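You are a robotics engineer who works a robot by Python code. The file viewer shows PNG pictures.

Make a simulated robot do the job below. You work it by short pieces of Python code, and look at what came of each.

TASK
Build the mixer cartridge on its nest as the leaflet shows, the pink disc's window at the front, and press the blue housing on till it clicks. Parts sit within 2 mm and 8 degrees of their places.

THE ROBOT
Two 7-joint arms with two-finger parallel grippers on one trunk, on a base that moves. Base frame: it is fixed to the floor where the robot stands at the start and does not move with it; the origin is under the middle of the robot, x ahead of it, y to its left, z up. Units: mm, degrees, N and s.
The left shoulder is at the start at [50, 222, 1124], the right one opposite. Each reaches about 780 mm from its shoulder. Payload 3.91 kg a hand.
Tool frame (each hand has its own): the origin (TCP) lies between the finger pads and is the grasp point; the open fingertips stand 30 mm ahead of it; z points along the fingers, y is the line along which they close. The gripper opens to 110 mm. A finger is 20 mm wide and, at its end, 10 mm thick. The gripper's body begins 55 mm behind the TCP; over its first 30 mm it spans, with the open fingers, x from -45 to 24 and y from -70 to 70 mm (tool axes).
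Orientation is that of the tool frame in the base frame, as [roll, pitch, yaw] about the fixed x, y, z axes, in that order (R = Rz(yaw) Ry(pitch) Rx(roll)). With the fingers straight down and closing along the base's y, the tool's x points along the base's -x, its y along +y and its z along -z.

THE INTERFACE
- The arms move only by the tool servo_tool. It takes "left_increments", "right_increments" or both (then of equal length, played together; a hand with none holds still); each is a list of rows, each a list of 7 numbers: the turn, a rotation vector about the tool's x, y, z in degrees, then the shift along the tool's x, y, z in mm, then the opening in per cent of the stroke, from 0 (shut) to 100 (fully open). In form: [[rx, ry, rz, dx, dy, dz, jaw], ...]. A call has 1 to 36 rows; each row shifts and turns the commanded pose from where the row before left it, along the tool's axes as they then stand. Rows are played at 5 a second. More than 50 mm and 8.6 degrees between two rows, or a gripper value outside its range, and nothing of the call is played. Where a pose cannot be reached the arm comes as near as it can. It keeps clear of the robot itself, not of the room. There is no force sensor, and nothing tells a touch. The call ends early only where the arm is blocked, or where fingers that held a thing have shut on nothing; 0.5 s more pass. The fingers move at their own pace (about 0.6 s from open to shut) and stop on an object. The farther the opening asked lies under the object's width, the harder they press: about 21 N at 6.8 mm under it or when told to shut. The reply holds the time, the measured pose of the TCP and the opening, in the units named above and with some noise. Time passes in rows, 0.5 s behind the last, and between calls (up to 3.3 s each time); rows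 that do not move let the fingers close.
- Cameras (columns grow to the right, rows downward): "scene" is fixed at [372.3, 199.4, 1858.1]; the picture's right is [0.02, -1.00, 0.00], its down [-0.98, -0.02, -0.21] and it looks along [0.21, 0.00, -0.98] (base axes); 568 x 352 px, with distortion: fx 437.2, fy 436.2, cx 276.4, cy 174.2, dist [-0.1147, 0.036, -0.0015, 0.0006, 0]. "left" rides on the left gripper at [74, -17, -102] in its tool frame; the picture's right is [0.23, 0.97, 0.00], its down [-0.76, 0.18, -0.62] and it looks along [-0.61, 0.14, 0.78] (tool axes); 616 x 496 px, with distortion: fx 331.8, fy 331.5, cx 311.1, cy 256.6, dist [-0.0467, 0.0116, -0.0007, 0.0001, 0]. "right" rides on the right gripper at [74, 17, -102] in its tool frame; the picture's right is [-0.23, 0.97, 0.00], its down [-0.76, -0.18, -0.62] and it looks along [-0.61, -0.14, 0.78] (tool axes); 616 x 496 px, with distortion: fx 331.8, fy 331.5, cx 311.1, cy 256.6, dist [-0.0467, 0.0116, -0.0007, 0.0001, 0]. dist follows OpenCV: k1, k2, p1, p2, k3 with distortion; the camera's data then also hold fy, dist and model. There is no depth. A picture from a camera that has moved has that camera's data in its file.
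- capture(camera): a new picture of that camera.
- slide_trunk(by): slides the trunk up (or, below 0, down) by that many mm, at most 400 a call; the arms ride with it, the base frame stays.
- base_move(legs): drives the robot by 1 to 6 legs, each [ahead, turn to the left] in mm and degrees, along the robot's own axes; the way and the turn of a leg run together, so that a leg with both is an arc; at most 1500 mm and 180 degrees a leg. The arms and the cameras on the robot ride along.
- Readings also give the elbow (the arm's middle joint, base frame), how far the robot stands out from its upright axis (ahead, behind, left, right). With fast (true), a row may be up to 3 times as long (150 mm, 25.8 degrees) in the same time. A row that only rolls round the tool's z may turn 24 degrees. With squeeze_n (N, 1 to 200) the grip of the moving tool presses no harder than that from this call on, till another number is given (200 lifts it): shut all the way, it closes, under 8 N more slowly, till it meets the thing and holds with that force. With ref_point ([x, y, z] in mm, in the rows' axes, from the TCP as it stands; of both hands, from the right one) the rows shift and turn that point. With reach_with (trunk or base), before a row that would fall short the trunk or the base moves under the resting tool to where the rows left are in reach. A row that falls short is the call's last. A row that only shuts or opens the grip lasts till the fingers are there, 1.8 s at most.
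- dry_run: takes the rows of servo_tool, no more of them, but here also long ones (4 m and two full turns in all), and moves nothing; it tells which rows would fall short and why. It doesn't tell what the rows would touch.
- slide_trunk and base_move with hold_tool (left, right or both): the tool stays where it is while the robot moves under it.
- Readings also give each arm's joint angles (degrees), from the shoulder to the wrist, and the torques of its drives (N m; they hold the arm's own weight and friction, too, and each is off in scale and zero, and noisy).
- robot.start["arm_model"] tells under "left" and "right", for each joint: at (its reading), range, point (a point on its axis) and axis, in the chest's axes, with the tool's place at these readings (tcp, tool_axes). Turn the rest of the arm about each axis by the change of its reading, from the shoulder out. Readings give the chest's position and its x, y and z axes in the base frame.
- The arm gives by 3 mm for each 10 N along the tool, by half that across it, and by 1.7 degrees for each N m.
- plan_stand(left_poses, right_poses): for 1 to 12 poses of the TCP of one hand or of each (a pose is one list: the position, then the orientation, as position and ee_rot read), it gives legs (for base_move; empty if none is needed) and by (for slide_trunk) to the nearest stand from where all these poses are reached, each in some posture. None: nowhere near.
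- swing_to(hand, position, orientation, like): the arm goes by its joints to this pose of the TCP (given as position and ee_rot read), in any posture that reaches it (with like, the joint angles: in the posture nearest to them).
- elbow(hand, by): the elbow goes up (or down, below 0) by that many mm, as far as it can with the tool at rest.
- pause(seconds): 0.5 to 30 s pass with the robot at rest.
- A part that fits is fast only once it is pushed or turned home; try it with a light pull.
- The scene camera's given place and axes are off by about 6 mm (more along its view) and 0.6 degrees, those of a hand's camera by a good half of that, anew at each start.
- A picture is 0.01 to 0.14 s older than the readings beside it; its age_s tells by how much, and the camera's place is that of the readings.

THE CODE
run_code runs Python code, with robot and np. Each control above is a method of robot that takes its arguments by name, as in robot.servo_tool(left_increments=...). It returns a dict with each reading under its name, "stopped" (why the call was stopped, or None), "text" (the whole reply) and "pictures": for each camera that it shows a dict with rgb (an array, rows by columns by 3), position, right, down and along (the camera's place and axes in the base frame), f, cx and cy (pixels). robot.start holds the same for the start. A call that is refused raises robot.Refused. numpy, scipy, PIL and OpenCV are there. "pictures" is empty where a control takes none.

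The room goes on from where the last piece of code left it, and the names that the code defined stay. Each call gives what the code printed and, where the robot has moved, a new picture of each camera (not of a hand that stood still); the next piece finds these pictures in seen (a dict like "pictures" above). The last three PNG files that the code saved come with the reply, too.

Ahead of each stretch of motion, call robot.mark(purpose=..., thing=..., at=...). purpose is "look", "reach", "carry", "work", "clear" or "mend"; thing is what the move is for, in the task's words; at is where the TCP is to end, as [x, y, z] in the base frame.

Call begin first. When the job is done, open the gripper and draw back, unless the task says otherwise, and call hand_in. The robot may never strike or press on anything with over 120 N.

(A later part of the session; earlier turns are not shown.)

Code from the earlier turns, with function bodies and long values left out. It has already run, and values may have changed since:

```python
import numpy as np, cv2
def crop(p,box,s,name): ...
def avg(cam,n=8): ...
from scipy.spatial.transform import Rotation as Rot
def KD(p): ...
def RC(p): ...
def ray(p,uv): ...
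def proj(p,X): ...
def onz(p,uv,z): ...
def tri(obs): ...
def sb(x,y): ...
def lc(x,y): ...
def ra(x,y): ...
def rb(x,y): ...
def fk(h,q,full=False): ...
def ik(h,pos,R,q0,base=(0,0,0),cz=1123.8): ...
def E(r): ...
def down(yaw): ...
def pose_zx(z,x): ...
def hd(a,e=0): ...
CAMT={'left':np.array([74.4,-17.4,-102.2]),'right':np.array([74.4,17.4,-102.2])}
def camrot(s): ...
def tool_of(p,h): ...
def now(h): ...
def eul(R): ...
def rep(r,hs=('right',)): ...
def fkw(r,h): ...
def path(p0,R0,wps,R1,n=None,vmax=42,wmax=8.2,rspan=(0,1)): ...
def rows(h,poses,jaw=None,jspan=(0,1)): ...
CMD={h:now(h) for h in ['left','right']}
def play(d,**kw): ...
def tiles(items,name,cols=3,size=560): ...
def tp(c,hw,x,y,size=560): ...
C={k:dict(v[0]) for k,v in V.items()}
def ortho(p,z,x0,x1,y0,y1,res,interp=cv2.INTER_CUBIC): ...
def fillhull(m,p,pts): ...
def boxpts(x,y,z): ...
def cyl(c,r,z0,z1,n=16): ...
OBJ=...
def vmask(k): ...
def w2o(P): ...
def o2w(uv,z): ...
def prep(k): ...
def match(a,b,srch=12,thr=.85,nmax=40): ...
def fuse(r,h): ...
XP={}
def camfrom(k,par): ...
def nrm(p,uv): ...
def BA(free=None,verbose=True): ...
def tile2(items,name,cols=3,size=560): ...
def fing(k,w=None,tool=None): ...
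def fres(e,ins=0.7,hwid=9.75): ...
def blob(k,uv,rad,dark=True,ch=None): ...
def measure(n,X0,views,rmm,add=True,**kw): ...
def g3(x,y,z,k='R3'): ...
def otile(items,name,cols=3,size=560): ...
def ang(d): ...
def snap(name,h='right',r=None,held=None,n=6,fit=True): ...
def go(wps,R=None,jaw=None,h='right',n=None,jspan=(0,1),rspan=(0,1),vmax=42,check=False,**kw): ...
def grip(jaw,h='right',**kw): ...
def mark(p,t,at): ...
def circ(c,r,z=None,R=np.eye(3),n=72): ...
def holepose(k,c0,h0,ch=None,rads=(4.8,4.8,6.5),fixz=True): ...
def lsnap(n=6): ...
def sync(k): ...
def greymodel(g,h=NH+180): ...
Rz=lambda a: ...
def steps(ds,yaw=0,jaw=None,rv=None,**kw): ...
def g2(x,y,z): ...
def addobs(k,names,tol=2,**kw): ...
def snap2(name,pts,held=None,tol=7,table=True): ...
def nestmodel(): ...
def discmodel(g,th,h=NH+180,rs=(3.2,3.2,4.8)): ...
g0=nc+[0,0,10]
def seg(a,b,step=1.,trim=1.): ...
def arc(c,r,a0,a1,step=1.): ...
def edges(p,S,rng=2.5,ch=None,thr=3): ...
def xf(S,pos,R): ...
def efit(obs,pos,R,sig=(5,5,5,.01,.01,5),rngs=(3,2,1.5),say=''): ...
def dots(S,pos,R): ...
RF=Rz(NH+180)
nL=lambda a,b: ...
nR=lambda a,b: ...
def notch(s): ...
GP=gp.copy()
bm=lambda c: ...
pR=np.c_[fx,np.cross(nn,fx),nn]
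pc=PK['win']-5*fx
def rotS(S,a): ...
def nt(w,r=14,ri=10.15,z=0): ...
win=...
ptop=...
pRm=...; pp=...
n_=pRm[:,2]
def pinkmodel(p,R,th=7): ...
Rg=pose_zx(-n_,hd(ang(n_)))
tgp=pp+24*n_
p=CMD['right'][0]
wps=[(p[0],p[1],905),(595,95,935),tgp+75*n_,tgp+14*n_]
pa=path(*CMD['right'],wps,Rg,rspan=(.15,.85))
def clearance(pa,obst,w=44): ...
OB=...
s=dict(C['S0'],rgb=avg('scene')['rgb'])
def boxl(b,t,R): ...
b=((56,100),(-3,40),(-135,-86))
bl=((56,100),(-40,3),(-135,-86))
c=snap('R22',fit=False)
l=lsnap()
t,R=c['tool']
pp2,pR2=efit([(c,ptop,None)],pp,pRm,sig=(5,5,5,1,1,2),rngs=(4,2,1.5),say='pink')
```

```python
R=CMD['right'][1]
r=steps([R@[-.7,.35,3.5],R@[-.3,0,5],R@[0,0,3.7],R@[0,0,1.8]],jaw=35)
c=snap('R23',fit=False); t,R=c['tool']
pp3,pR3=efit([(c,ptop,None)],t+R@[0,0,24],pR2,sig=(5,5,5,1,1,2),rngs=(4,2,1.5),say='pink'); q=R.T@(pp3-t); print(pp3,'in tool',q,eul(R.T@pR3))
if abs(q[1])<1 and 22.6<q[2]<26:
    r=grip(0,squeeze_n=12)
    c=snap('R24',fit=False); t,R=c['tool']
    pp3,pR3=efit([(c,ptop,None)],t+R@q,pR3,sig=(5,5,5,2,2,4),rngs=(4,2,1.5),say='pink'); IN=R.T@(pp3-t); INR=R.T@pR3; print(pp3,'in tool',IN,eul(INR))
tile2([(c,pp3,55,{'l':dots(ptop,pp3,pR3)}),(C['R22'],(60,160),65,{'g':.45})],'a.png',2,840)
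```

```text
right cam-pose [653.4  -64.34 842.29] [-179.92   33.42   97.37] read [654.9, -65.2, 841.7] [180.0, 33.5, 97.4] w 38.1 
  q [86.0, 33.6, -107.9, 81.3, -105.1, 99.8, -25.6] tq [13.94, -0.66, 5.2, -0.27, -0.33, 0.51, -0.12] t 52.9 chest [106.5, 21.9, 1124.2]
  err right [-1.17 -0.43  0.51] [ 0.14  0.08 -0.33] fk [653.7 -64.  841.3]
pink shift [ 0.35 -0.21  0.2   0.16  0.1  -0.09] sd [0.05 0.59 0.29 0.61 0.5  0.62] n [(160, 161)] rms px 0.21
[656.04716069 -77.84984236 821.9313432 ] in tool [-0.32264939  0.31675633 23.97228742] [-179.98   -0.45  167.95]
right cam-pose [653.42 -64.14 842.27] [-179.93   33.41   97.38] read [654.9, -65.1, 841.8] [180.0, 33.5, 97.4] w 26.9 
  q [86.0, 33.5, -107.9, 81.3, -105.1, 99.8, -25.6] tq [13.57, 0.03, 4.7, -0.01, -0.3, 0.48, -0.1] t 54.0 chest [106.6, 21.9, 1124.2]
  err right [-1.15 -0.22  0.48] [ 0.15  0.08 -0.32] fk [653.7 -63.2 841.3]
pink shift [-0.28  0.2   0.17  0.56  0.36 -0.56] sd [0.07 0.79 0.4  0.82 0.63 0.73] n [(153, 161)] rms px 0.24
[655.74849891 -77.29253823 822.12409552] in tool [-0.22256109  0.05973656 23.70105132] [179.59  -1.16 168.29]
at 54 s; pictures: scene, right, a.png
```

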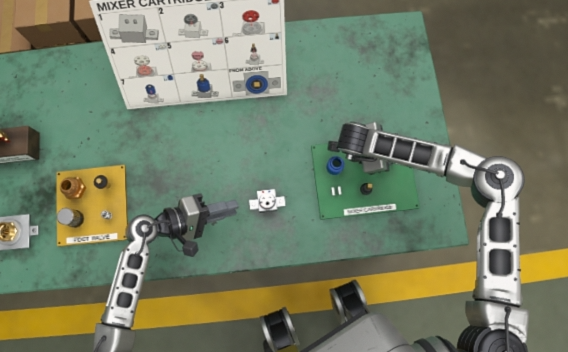

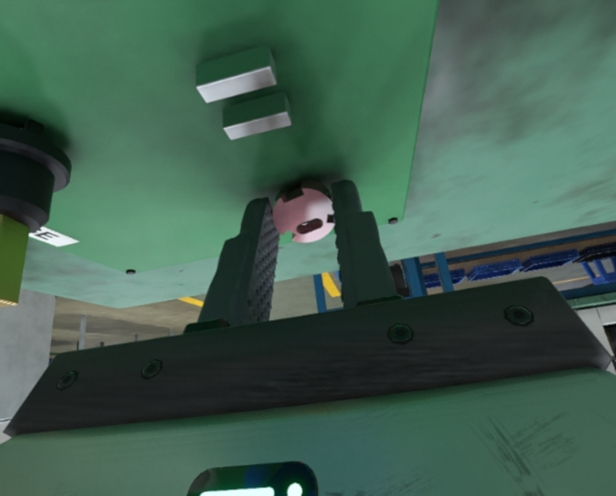

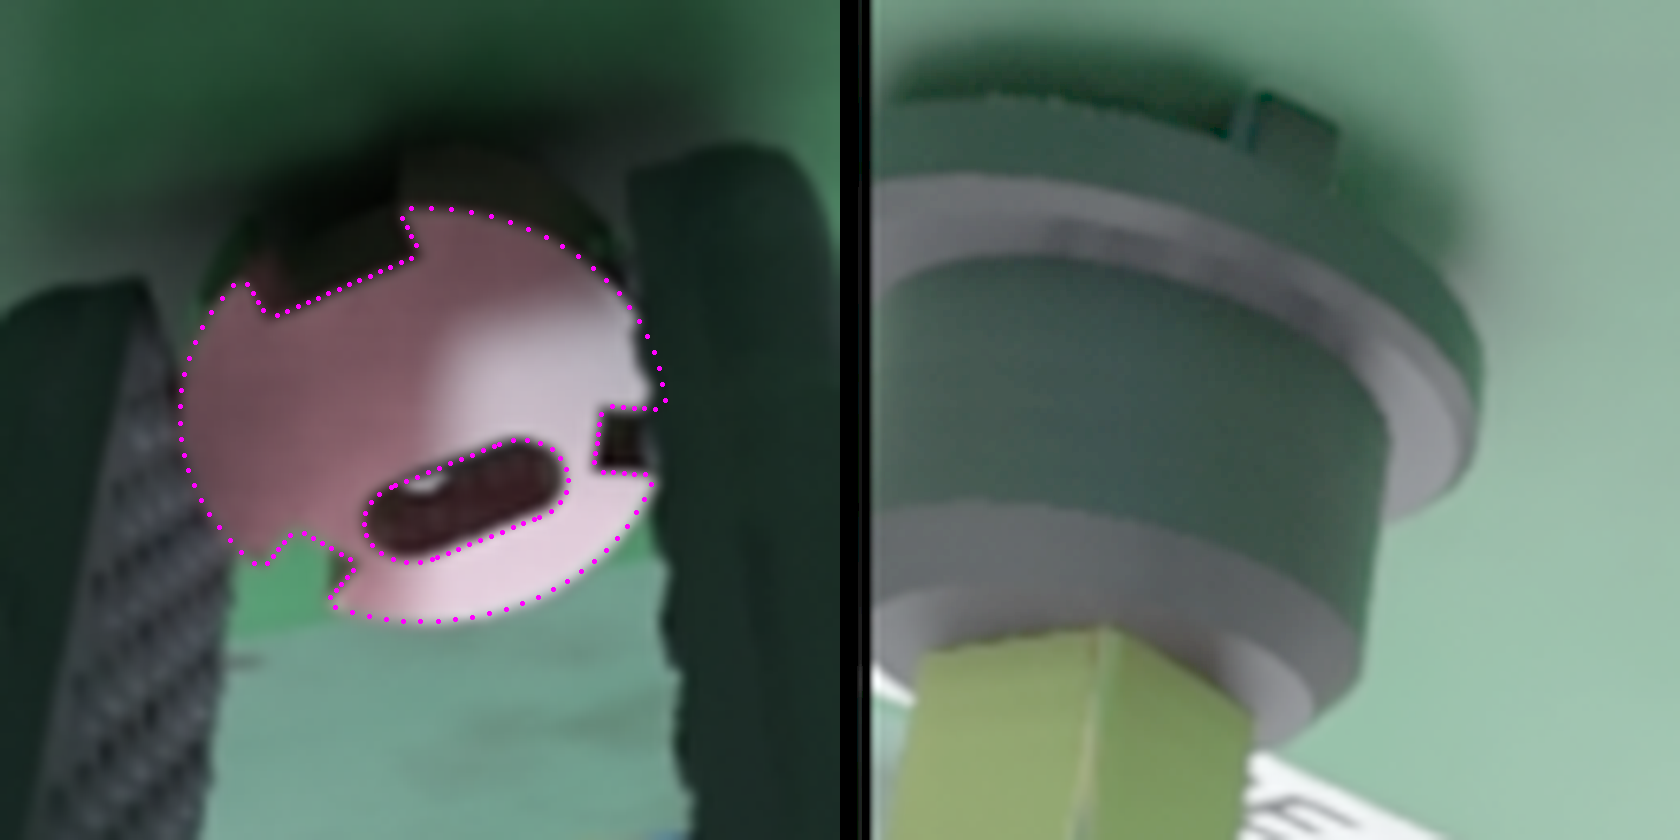

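```python
sync('R24'); p=CMD['right'][0]
tg=np.array([532.5,220.8,886.5])
mark('carry','pink disc onto the white disc',[tg[0],tg[1],880.8])
pa=path(*CMD['right'],[p+[-2,14,45],(605,80,935),(tg[0]+2,tg[1]-4,910),tg],down(-4.4),rspan=(.22,.9)); print(clearance(pa,OB,27))
rw=rows('right',pa); d=robot.dry_run(right_increments=rw); assert 'every' in d['text']
r=play({'right':(pa,rw)})
OBJ['pink']=cyl((656,-94),18,805,816)
c=snap2('R25',['reddot','bluedot'],held=3); l=lsnap(); t,R=c['tool']
sR3=np.r_[arc((0,0,-10),20.5,125,215),arc((0,0,10),17.5,110,230),arc((0,0,4),17.5,130,210)]
sL3=np.r_[arc((0,0,-10),20.5,-130,20),arc((0,0,0),17.5,-60,25),arc((0,0,4),17.5,-60,25),arc((0,0,10),17.5,-55,25)]
gp,gRm=efit([(c,sR3,None),(l,sL3,None)],GP,RF,sig=(5,5,5,.01,.01,.01),say='stack')
pL=np.r_[arc((0,0,0),14,-45,48),arc((0,0,-8),14,-45,25),arc((5.8,3.5,0),2.85,0,180,.7),seg((8.65,-3.5,0),(8.65,3.5,0),.7,.3)]
rp,rRm=efit([(c,ptop,None),(l,pL,None)],t+R@IN,R@INR,sig=(5,5,5,2,2,2),say='pink')
print('pink-grey',(rp-gp).round(2),eul(rRm),gp,'in tool',R.T@(rp-t))
tile2([(c,rp+[6,0,0],65,{'l':dots(sR3,gp,gRm)+dots(ptop,rp,rRm)}),(l,g0+[0,0,10],45,{'l':dots(sL3,gp,gRm)+dots(pL,rp,rRm),'r':-70,'g':.7})],'a.png',2,840)
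```

```text
{('blue', 'body'): 62.2, ('blue', 'fing'): 45.2, ('blue', 'cam'): 7.8, ('stem', 'body'): 16.4, ('stem', 'fing'): 42.2, ('stem', 'cam'): 82.6}
right cam-pose [530.25 222.27 885.72] [179.7    0.23  -4.02] read [532.5, 221.0, 886.0] [179.7, 0.3, -4.1] w 26.8 
  q [90.9, 5.3, -101.1, 74.3, -85.8, 79.9, 94.5] tq [13.83, -0.36, 5.44, -0.58, -0.14, -0.01, -0.17] t 58.8 chest [107.6, 20.6, 1124.9]
  err right [-2.25  1.47 -0.78] [-0.28  0.26  0.38] fk [533.  220.3 885.3]
reddot [-0.01  1.05]; bluedot [-0.03  1.05]; 
reddot [-0.01  0.02]; bluedot [0.01 0.  ]; 
R25 adj [ 0.52 -0.21  0.2  -0.04 -0.01  0.02] tool [532.42 220.97 885.89] [179.67   0.25  -4.03] err [-0.08  0.17 -0.61] [-0.31  0.28  0.37]
left adj [ 0.02 -0.26 -0.19  0.   -0.02  0.  ] 27 nest px [-0.09  0.18]
stack shift [-0.64  0.11  0.6  -0.   -0.    0.  ] sd [0.05 0.1  0.08 0.01 0.01 0.01] n [(82, 92), (122, 127)] rms px 0.23
pink shift [-0.08  0.06 -0.29 -0.2   0.18  0.2 ] sd [0.06 0.07 0.12 0.68 0.65 0.43] n [(146, 161), (60, 61)] rms px 0.24
pink-grey [ 0.17 -0.28 22.7 ] [   0.03    0.64 -172.12] [531.82692816 221.13597274 839.20207684] in tool [-0.30066183  0.00337831 23.98651715]
at 59 s; pictures: scene, right, a.png
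```

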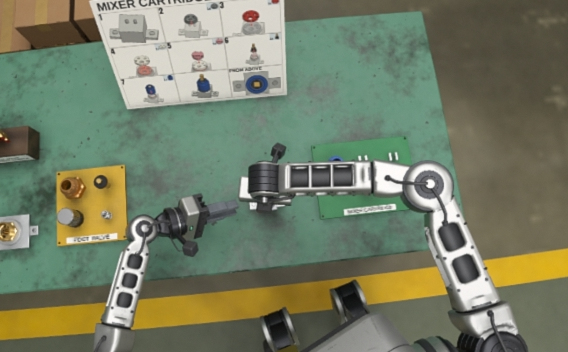

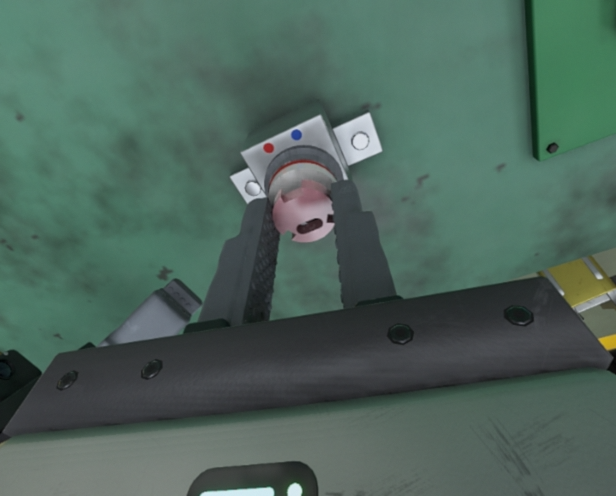

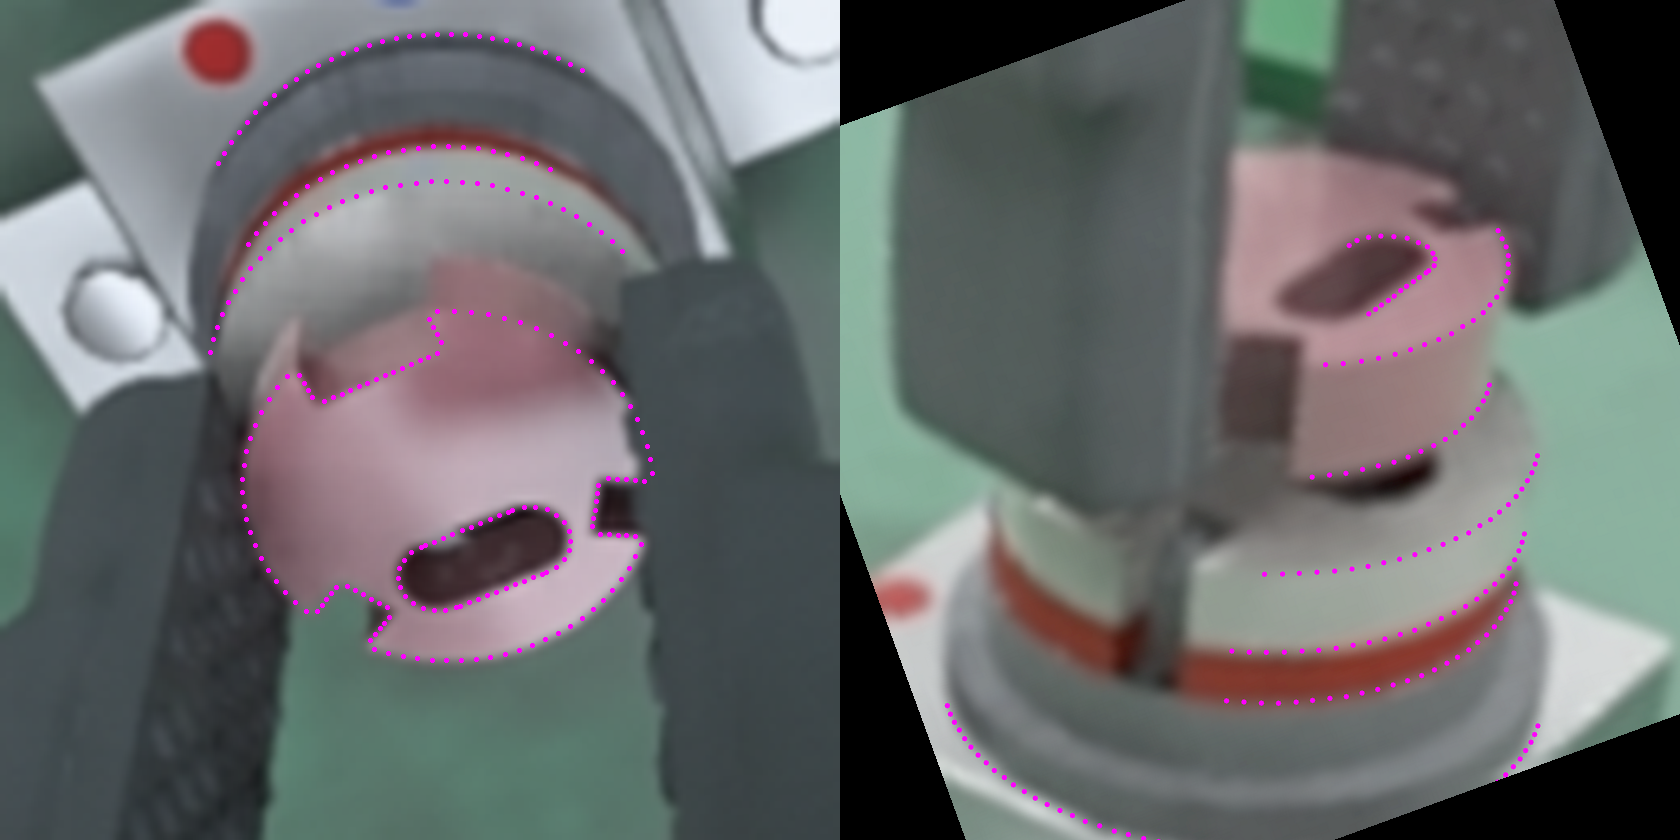

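```python
r=steps([(-.05,.2,-2),(0,0,-1.8),(0,0,-1.1)],yaw=-.35)
c=snap2('R26',['reddot','bluedot'],held=3); l=lsnap(); t,R=c['tool']
gp,gRm=efit([(c,sR3,None),(l,sL3,None)],gp,RF,sig=(5,5,5,.01,.01,.01),say='stack')
rp,rRm=efit([(c,ptop,None),(l,pL,None)],t+R@[-.3,0,24],R@INR,sig=(5,5,5,2,2,2),say='pink')
print('pink-grey',(rp-gp).round(2),eul(rRm),gp,'in tool',R.T@(rp-t))
tile2([(c,rp+[6,0,0],65),(l,g0+[0,0,8],45,{'r':-70,'g':.7})],'a.png',2,840)
sc=XP['stemtop'].copy(); print(sc,XP['stemdot'],ang(XP['stemdot']-sc))
def sq(w,z=0): P_=[(w,w,z),(-w,w,z),(-w,-w,z),(w,-w,z)]; return np.vstack([seg(P_[i],P_[(i+1)%4],.5,1) for i in range(4)])
sp,sRm=efit([(C[k],sq(5),(0,0,1)) for k in ['R1','R2','R3','R4']],sc,Rz(88),sig=(5,5,5,.01,.01,5),say='stem'); print(sp,eul(sRm))
def stemmodel(p,R):
    L=[circ(p+R@[0,0,z],rr,R=R) for z,rr in [(-27,10.5),(-40.8,10.5),(-40.8,14.5),(-45.8,14.5)]]
    L+=[np.array([(5,5,z),(-5,5,z),(-5,-5,z),(5,-5,z),(5,5,z)])@R.T+p for z in (0,-27)]
    for a,w in [(60,1.8),(-60,1.8),(180,4.3)]: L+=[np.array([(10.6,w,-51.3),(14,w,-51.3),(14,-w,-51.3),(10.6,-w,-51.3),(10.6,w,-51.3)])@(R@Rz(a)).T+p]
    return L
o={'l':stemmodel(sp,sRm),'g':.5}
tile2([(C['R4'],sp-[0,0,25],70,o),(C['R22'],(60,190),100,o),(C['R16'],(287,300),35,o),(C['R10'],(348,295),35,o),(C['R0'],sp-[0,0,25],22,o),(C['R3'],sp-[0,0,25],45,o)],'b.png')
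```

```text
right cam-pose [531.61 223.08 882.25] [179.67   0.27  -4.62] read [531.5, 221.7, 881.9] [179.7, 0.3, -4.6] w 26.8 
  q [90.5, 5.0, -101.4, 73.9, -86.1, 79.5, 95.0] tq [13.91, -0.46, 5.43, -0.36, -0.1, 0.02, -0.04] t 59.7 chest [107.6, 20.7, 1124.9]
  err right [-0.84  2.08  0.65] [-0.31  0.3   0.13] fk [533.  221.4 881. ]
reddot [0.11 0.55]; bluedot [0.16 0.64]; 
reddot [-0.05 -0.01]; bluedot [0.04 0.08]; 
R26 adj [ 0.2  -0.06 -0.19 -0.01 -0.03  0.11] tool [532.22 221.99 881.54] [179.68   0.22  -4.49] err [-0.23  0.99 -0.06] [-0.3   0.25  0.26]
left adj [ 0.05 -0.21 -0.16  0.01 -0.02 -0.03] 27 nest px [-0.11  0.16]
stack shift [-0.   -0.02 -0.01 -0.   -0.   -0.  ] sd [0.05 0.1  0.08 0.01 0.01 0.01] n [(78, 92), (122, 127)] rms px 0.24
pink shift [-0.03  0.04 -0.15 -0.56  0.51  0.14] sd [0.07 0.07 0.13 0.74 0.74 0.46] n [(144, 161), (57, 61)] rms px 0.24
pink-grey [-0.03  0.8  18.21] [   0.35    0.3  -172.64] [531.82476855 221.11723015 839.19189173] in tool [-0.33203587 -0.03576108 24.14791236]
[570.43040323 -21.72243152 858.88669805] [570.05075056 -34.32547878 818.05326751] -91.72544935588273
stem shift [ 0.22  0.29 -0.86  0.    0.   -0.23] sd [0.24 0.08 0.38 0.01 0.01 1.02] n [(68, 68), (66, 68), (51, 68), (18, 68)] rms px 0.2
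[570.64910147 -21.43409564 858.02674694] [ 0.   -0.   87.77]
at 60 s; pictures: scene, right, a.png, b.png
```

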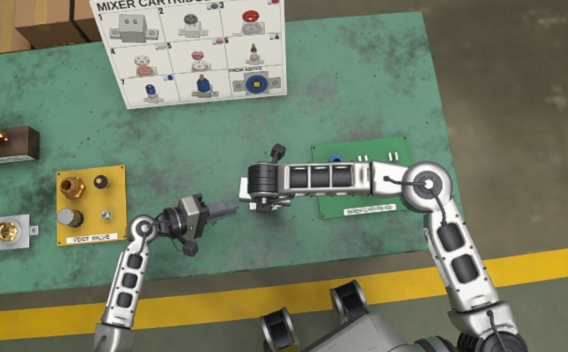

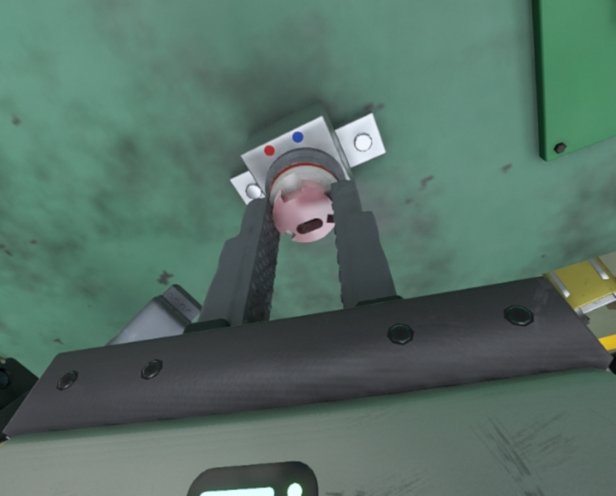

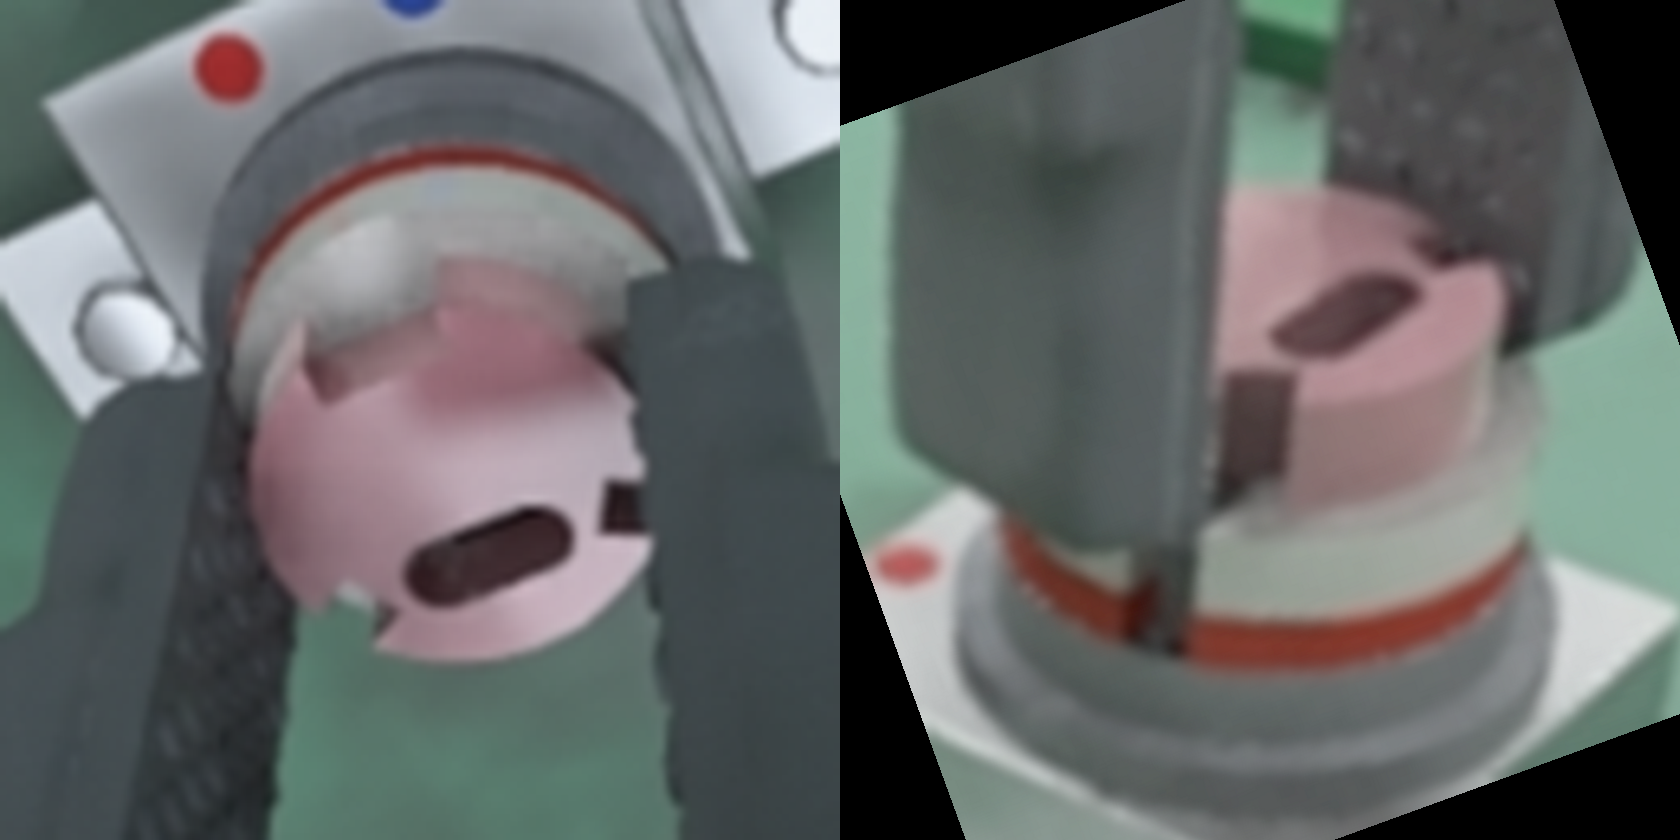

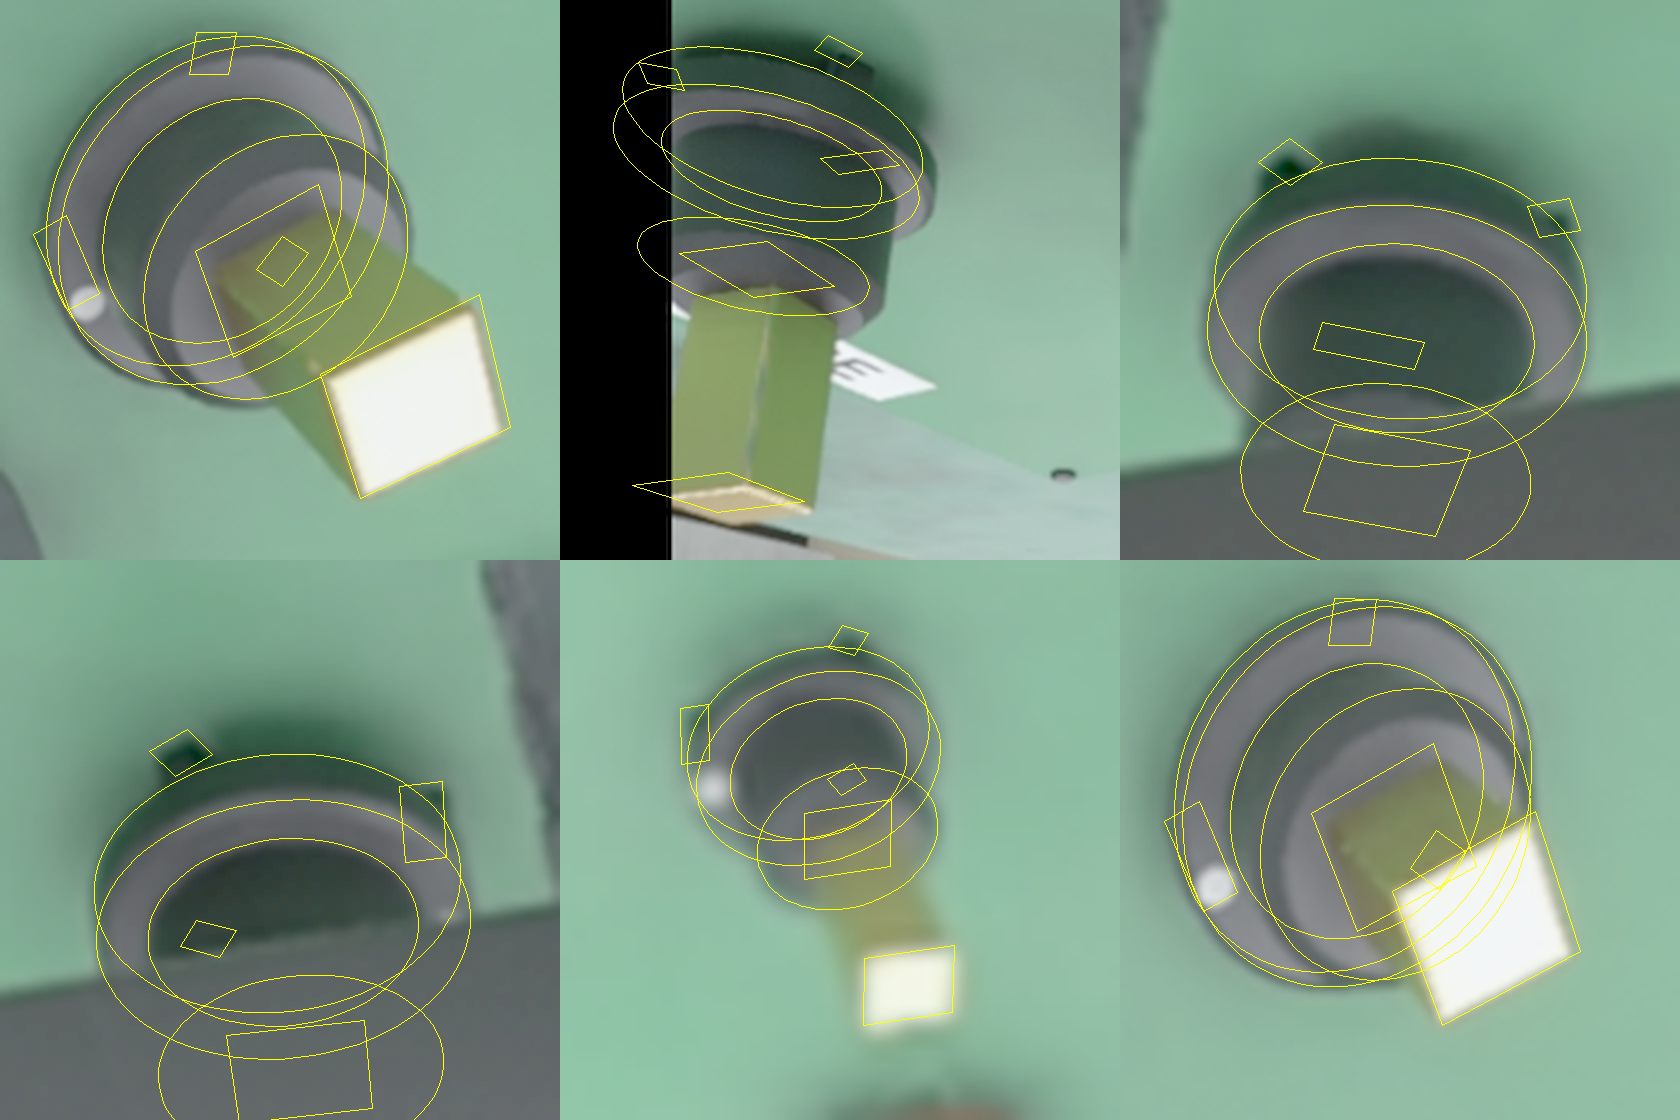

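```python
r=steps([(0,-.65,-.25)])
c=snap2('R27',['reddot','bluedot'],held=3); l=lsnap(); t,R=c['tool']
gp,gRm=efit([(c,sR3,None),(l,sL3,None)],gp,RF,sig=(5,5,5,.01,.01,.01),say='stack')
rp,rRm=efit([(c,ptop,None),(l,pL,None)],t+R@[-.3,0,24],R@INR,sig=(5,5,5,2,2,2),say='pink')
print('pink-grey',(rp-gp).round(2),eul(rRm),gp,'in tool',R.T@(rp-t))
```

```text
right cam-pose [531.52 222.28 882.68] [179.67   0.21  -4.62] read [532.9, 219.9, 881.3] [179.7, 0.3, -4.6] w 26.8 
  q [90.5, 5.2, -101.4, 74.2, -86.1, 79.4, 95.1] tq [14.54, 0.08, 5.26, -0.29, -0.06, -0.04, -0.05] t 60.0 chest [107.6, 20.6, 1124.9]
  err right [-0.93  1.93  1.33] [-0.31  0.24  0.13] fk [532.6 220.6 880.9]
reddot [ 0.04 -0.27]; bluedot [ 0.15 -0.23]; 
reddot [-0.05 -0.02]; bluedot [0.06 0.04]; 
R27 adj [-0.2   0.13 -0.29 -0.07 -0.03  0.08] tool [532.15 221.05 881.35] [179.65   0.22  -4.52] err [-0.3  0.7 -0. ] [-0.33  0.25  0.23]
left adj [ 0.07 -0.27 -0.17  0.01 -0.02 -0.01] 28 nest px [-0.07  0.16]
stack shift [-0.01  0.03 -0.02 -0.   -0.    0.  ] sd [0.05 0.09 0.07 0.01 0.01 0.01] n [(84, 92), (123, 127)] rms px 0.22
pink shift [ 0.02  0.01 -0.01 -0.41  0.23  0.08] sd [0.07 0.07 0.12 0.71 0.7  0.45] n [(146, 161), (56, 61)] rms px 0.25
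pink-grey [-0.04 -0.2  18.17] [   0.26    0.59 -172.72] [531.81452156 221.14887307 839.17033961] in tool [-0.27641282 -0.01247829 24.00725978]
at 60 s; pictures: scene
```

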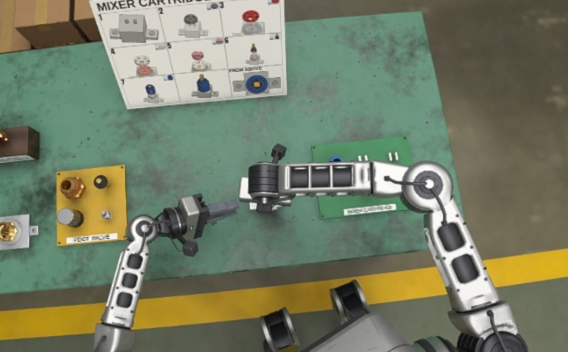

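```python
p=CMD['right'][0]
mark('clear','pink disc on the white disc',p)
r=grip(33)
c=snap2('R28',['reddot','bluedot']); l=lsnap()
rp,rRm=efit([(c,ptop,None),(l,pL,None)],rp,rRm,sig=(5,5,5,2,2,2),say='pink'); print('pink-grey',(rp-gp).round(2),eul(rRm)); PINK=(rp.copy(),rRm.copy())
sync('R28'); p=CMD['right'][0]
mark('reach','stem',[570.6,-21.5,869.5])
r=go([(p[0],p[1],908),(555,90,930),(570.3,-19,915),(570.6,-21.5,893)],down(87.8),jaw=28,jspan=(.4,.9),check=True,rspan=(.18,.92))
c=snap2('R29',['scrFL']); l=lsnap(); Lpink=l; t,R=c['tool']
sp2,sR2_=efit([(c,sq(4.8),None)],[570.6,-21.5,858.5],sRm,sig=(5,5,.2,.01,.01,5),say='stem'); print(sp2,eul(sR2_),R.T@(sp2-t))
tile2([(c,sp-[0,0,25],65,{'l':stemmodel(sp2,sR2_),'g':.5}),(l,g0+[0,0,8],45,{'r':-70,'g':.9})],'a.png',2,840)
```

```text
right cam-pose [531.53 222.3  882.68] [179.68   0.21  -4.62] read [532.9, 219.9, 881.3] [179.7, 0.3, -4.6] w 35.8 
  q [90.5, 5.2, -101.4, 74.2, -86.1, 79.4, 95.1] tq [14.03, -0.05, 5.6, -0.23, -0.08, 0.04, -0.08] t 60.6 chest [107.5, 20.6, 1124.9]
  err right [-0.92  1.95  1.33] [-0.3   0.23  0.13] fk [532.5 220.6 880.9]
reddot [ 0.01 -0.04]; bluedot [0.1  0.05]; 
reddot [-0.06 -0.04]; bluedot [0.04 0.06]; 
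R28 adj [-0.09  0.04 -0.21 -0.03 -0.02  0.08] tool [532.23 220.97 881.43] [179.69   0.23  -4.52] err [-0.22  0.62  0.08] [-0.29  0.26  0.23]
left adj [ 0.03 -0.26 -0.2   0.01 -0.02 -0.02] 27 nest px [-0.13  0.2 ]
pink shift [ 0.12 -0.07 -0.4   0.24  0.31  0.03] sd [0.07 0.07 0.11 0.71 0.68 0.45] n [(153, 161), (58, 61)] rms px 0.25
pink-grey [ 0.08 -0.27 17.77] [  -0.02    0.31 -172.7 ]
right cam-pose [569.94 -21.59 892.17] [179.87  -0.23  87.84] read [570.9, -21.8, 893.0] [179.9, -0.2, 87.9] w 29.9 
  q [91.8, 52.4, -100.6, 110.9, -92.4, 80.8, -7.3] tq [10.56, -0.08, 5.85, 0.27, -0.11, -0.06, -0.04] t 64.5 chest [107.6, 20.6, 1124.9]
  err right [-0.66 -0.09 -0.83] [ 0.22 -0.13  0.04] fk [570.7 -22.7 891.8]
Traceback (most recent call last):
  File "code46", line 10, in <module>
    c=snap2('R29',['scrFL']); l=lsnap(); Lpink=l; t,R=c['tool']
  File "code27", line 8, in snap2
    snap(name,held=held,fit=False); addobs(name,pts,tol=tol); BA([name],False)
                                    ~~~~~~^^^^^^^^^^^^^^^^^^
  File "code26", line 11, in addobs
    u0=proj(C[k],XP[n]); uv=blob(k,u0,rmm*C[k]['f']/((XP[n]-C[k]['position'])@C[k]['along']),**o); print(n,(uv-u0).round(2),end='; ')
                            ~~~~^^^^^^^^^^^^^^^^^^^^^^^^^^^^^^^^^^^^^^^^^^^^^^^^^^^^^^^^^^^^^^^^^
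  File "code15", line 23, in blob
    m=(a<(bg*.55+fg*.45))&(rr<=rad); lab,_=ndi.label(m); ids=np.bincount(lab[(rr<rad*.6)&m]).argmax(); m=ndi.binary_fill_holes(lab==ids)
                                                             ~~~~~~~~~~~~~~~~~~~~~~~~~~~~~~~~~~~~~~^^
ValueError: attempt to get argmax of an empty sequence
at 65 s; pictures: scene, right
```

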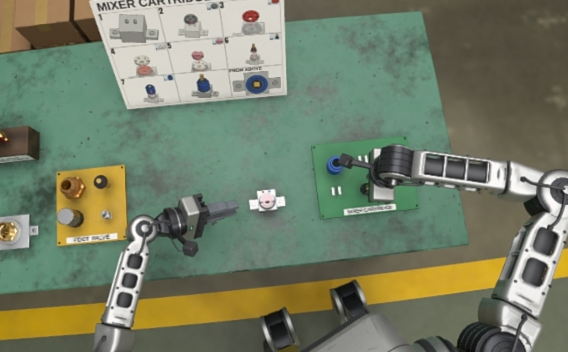

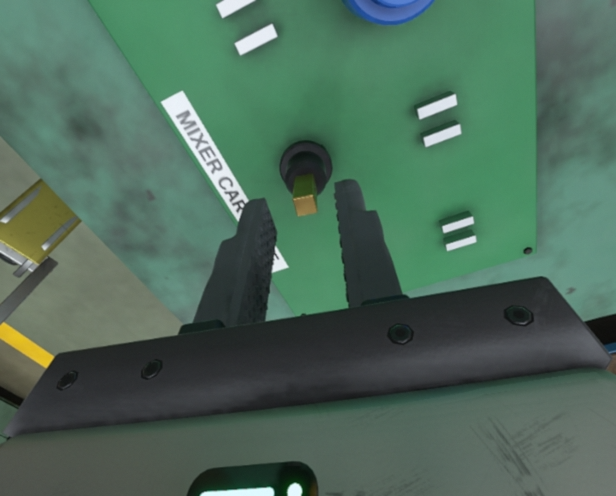

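```python
c=snap2('R29',['scrBR']); l=lsnap(); Lpink=l; t,R=c['tool']
sp2,sR2_=efit([(c,sq(4.8),None)],[570.6,-21.5,858.5],sRm,sig=(5,5,.2,.01,.01,5),say='stem'); print(sp2,eul(sR2_),R.T@(sp2-t))
tile2([(c,sp-[0,0,25],50,{'l':stemmodel(sp2,sR2_),'g':.5}),(l,g0+[0,0,8],45,{'r':-70,'g':.9})],'a.png',2,840)
```

```text
scrBR [1.44 0.22]; 
scrBR [0.07 0.05]; 
R29 adj [-0.2  -0.52 -0.17  0.07  0.08 -0.1 ] tool [570.31 -22.56 892.15] [179.96  -0.28  87.77] err [-0.29 -1.06 -0.85] [ 0.28 -0.05 -0.04]
left adj [ 0.06 -0.21 -0.11 -0.01 -0.01 -0.02] 32 nest px [-0.03  0.19]
stem shift [-0.16 -1.21  0.   -0.   -0.    0.39] sd [0.1  0.14 0.2  0.01 0.01 1.59] n [(63, 64)] rms px 0.25
[570.43736065 -22.70945812 858.50003663] [ 0.    0.   88.16] [-0.31452945  0.10527444 33.65334163]
at 65 s; pictures: a.png
```

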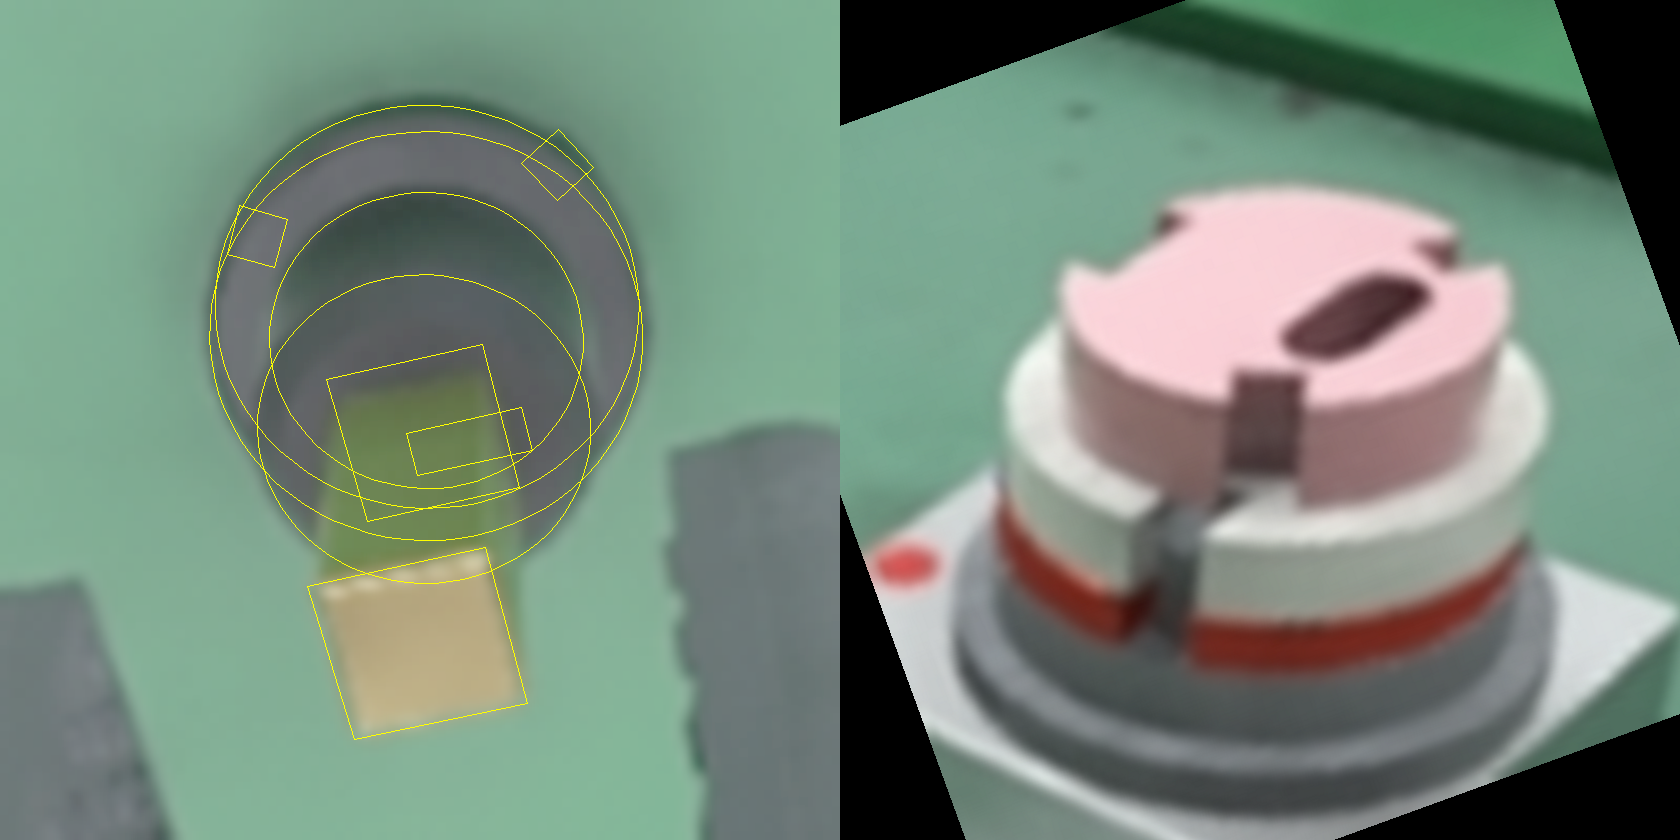

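```python
r=steps([(0.05,0.1,-4),(0,0,-7.5),(0,0,-7.5),(0,0,-3.5)],jaw=20,rv=[-.15,0,.2])
c=snap2('R30',['scrBR']); t,R=c['tool']
sp3,sR3_=efit([(c,sq(4.6),None)],t+R@[0,0,11.1],sR2_,sig=(5,5,.3,.01,.01,2),say='stem'); q=R.T@(sp3-t); print(sp3,eul(sR3_),q)
if abs(q[1])<1:
    r=grip(0,squeeze_n=15)
    c=snap2('R31',['scrBR'],held=33); t,R=c['tool']
    sp3,sR3_=efit([(c,sq(4.6),None)],t+R@[q[0],0,q[2]],sR3_,sig=(5,5,.3,.01,.01,2),say='stem'); q=R.T@(sp3-t); print(sp3,eul(sR3_),q)
tile2([(C['R30'],sp-[0,0,25],60,{'g':.5}),(c,sp-[0,0,25],60,{'g':.5})],'a.png',2,840)
```

```text
right cam-pose [569.12 -21.09 868.09] [179.83  -0.2   87.68] read [570.3, -20.9, 869.1] [179.9, -0.1, 87.8] w 23.7 
  q [91.0, 51.6, -103.7, 110.0, -93.9, 77.5, -7.0] tq [10.52, -0.85, 6.0, 0.53, -0.15, -0.04, -0.04] t 65.6 chest [108.0, 21.4, 1124.5]
  err right [-1.53  0.31 -2.41] [ 0.34 -0.18 -0.32] fk [571.  -21.7 870.4]
scrBR [ 0.19 -0.13]; 
scrBR [0. 0.]; 
R30 adj [ 0.06 -0.44  0.15  0.01  0.1   0.04] tool [570.2  -21.65 869.34] [180.    -0.15  87.77] err [-0.45 -0.25 -1.16] [ 0.3  -0.01 -0.23]
stem shift [ 0.22 -1.28  0.01 -0.    0.   -0.33] sd [0.09 0.24 0.29 0.01 0.01 1.2 ] n [(54, 60)] rms px 0.24
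[570.4238408  -22.90517625 858.24451081] [ 0.    0.   87.83] [-1.2724391   0.27206256 11.09160618]
right cam-pose [569.15 -21.04 868.15] [179.82  -0.23  87.69] read [570.4, -20.9, 869.2] [179.9, -0.2, 87.8] w 9.2 
  q [91.0, 51.6, -103.6, 110.0, -94.0, 77.5, -7.0] tq [10.38, -0.41, 5.6, 0.61, -0.06, -0.01, -0.05] t 66.7 chest [107.9, 21.3, 1124.5]
  err right [-1.5   0.36 -2.35] [ 0.37 -0.19 -0.31] fk [571.4 -21.4 870.9]
scrBR [ 0.71 -0.18]; 
scrBR [0.02 0.02]; 
R31 adj [-0.13 -0.6   0.05  0.02  0.12  0.04] tool [570.2  -21.71 869.47] [179.97  -0.23  87.78] err [-0.45 -0.31 -1.03] [ 0.38 -0.04 -0.22]
stem shift [-0.12  0.88  0.03 -0.    0.    0.3 ] sd [0.17 0.23 0.3  0.01 0.01 1.7 ] n [(38, 60)] rms px 0.29
[570.03882872 -22.05822948 858.40803982] [ 0.    0.   88.12] [-0.39371904 -0.15428416 11.0650037 ]
at 67 s; pictures: scene, right, a.png
```

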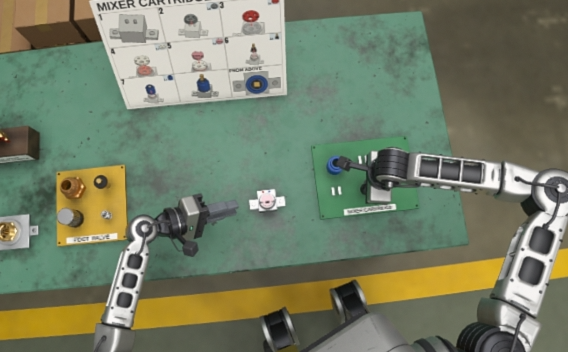

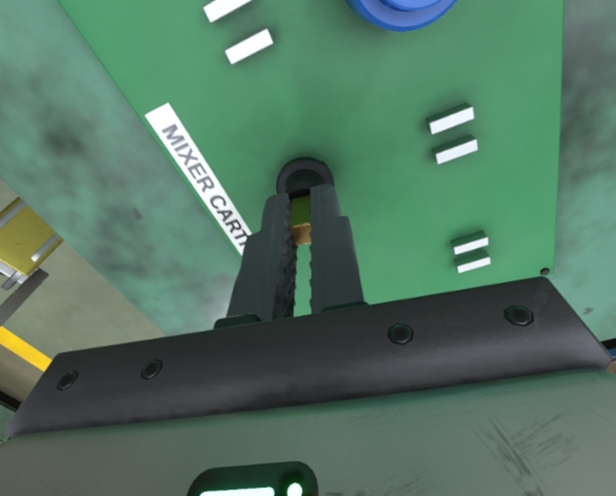

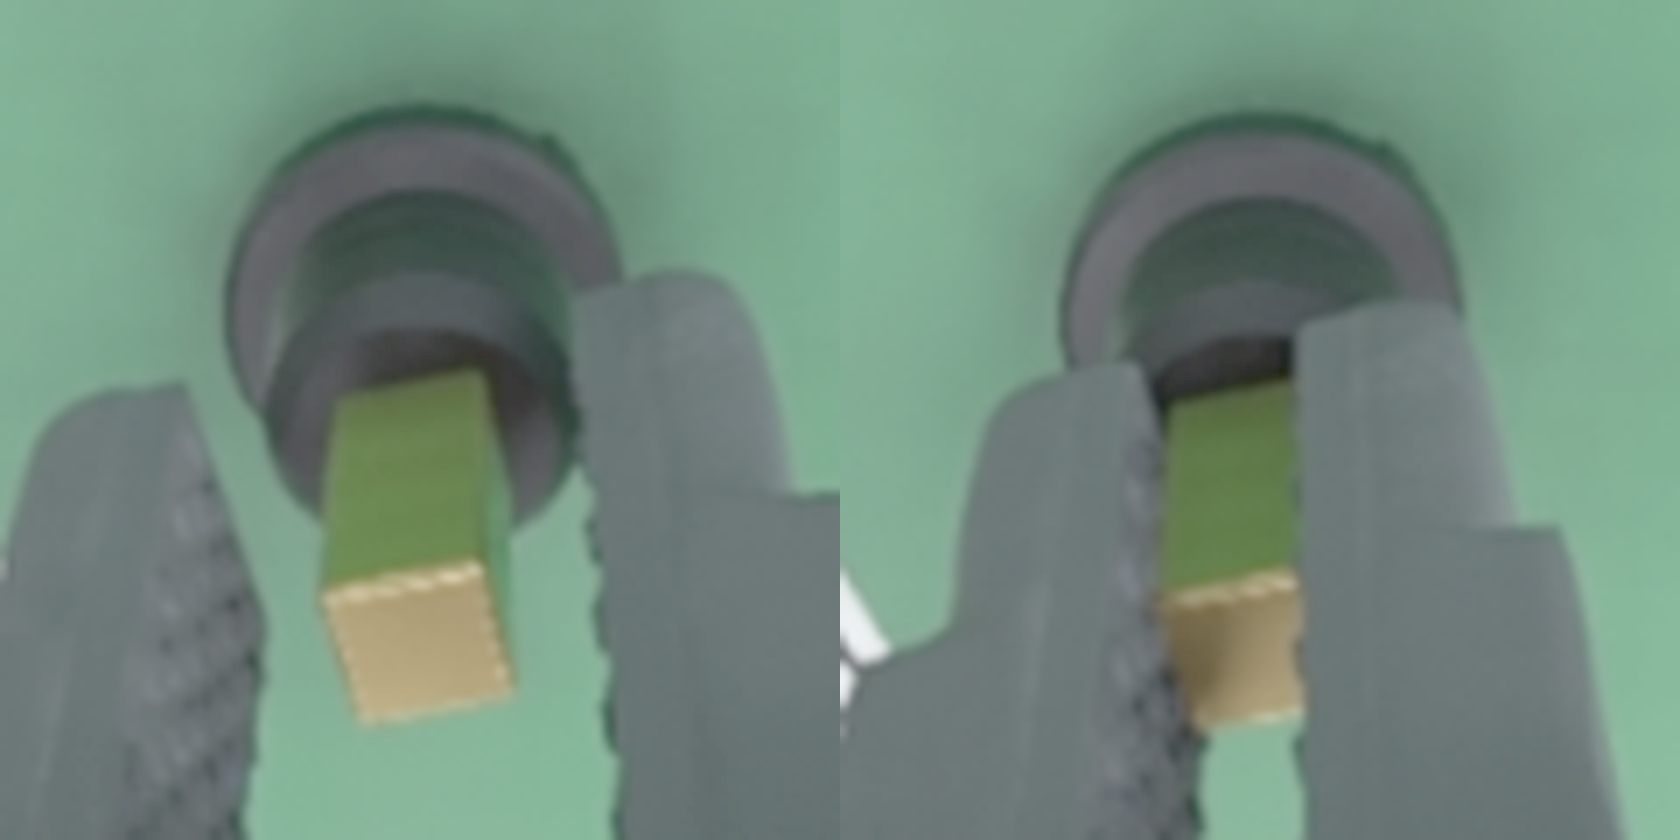

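```python
sync('R31'); p=CMD['right'][0]
tg=np.array([531.5,220.6,924.3])
mark('carry','stem onto the pink disc',[tg[0],tg[1],913])
r=go([(p[0],p[1],905),(552,100,942),(tg[0]+.5,tg[1]-4,940),tg],down(187.35),check=True,rspan=(.15,.9))
OBJ.pop('stem'); OBJ['stem2']=cyl((532,221),18,850,900)
c=snap('R32',held=34); l=lsnap(10); t,R=c['tool']
sR4=np.r_[arc((0,0,-10),20.5,-80,70),arc((0,0,0),17.5,-60,45),arc((0,0,4),17.5,-55,40),arc((0,0,10),17.5,-55,55)]
gp,gRm=efit([(c,sR4,None),(l,sL3,None)],GP,RF,sig=(5,5,5,.01,.01,.01),say='stack')
st=t+R@[-.9,0,11.1]; print(st-gp)
tile2([(c,gp+[0,0,20],42,{'l':stemmodel(st,RF),'g':.5}),(l,g0+[0,0,24],42,{'l':stemmodel(st,RF),'r':-70,'g':.5}),(c,gp+[0,0,20],42,{'g':.5}),(l,g0+[0,0,24],42,{'r':-70,'g':.5})],'a.png',2,840)
```

```text
right cam-pose [530.47 221.82 922.84] [-179.84    0.07 -172.7 ] read [531.1, 220.1, 923.8] [-179.8, 0.1, -172.7] w 9.2 
  q [92.4, 6.2, -95.4, 75.9, -86.6, 85.8, -95.9] tq [14.1, -0.71, 6.06, -0.43, 0.06, 0.11, -0.13] t 71.0 chest [108.0, 21.3, 1124.8]
  err right [-1.03  1.22 -1.46] [-0.15 -0.09 -0.05] fk [531.9 220.9 924.6]
R32 matches 59 adj [-0.21 -0.73 -0.16 -0.11  0.04 -0.08] tool [530.94 220.2  923.58] [-179.7     0.05 -172.77] err [-0.56 -0.4  -0.72] [-0.29 -0.09 -0.12]
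left adj [ 0.07 -0.18 -0.14 -0.01 -0.    0.  ] 34 nest px [-0.    0.09]
stack shift [-0.03 -0.54 -0.14  0.   -0.   -0.  ] sd [0.07 0.09 0.13 0.01 0.01 0.01] n [(113, 147), (123, 127)] rms px 0.19
[-0.59365087 -0.22131626 74.01612947]
at 71 s; pictures: scene, right, a.png
```

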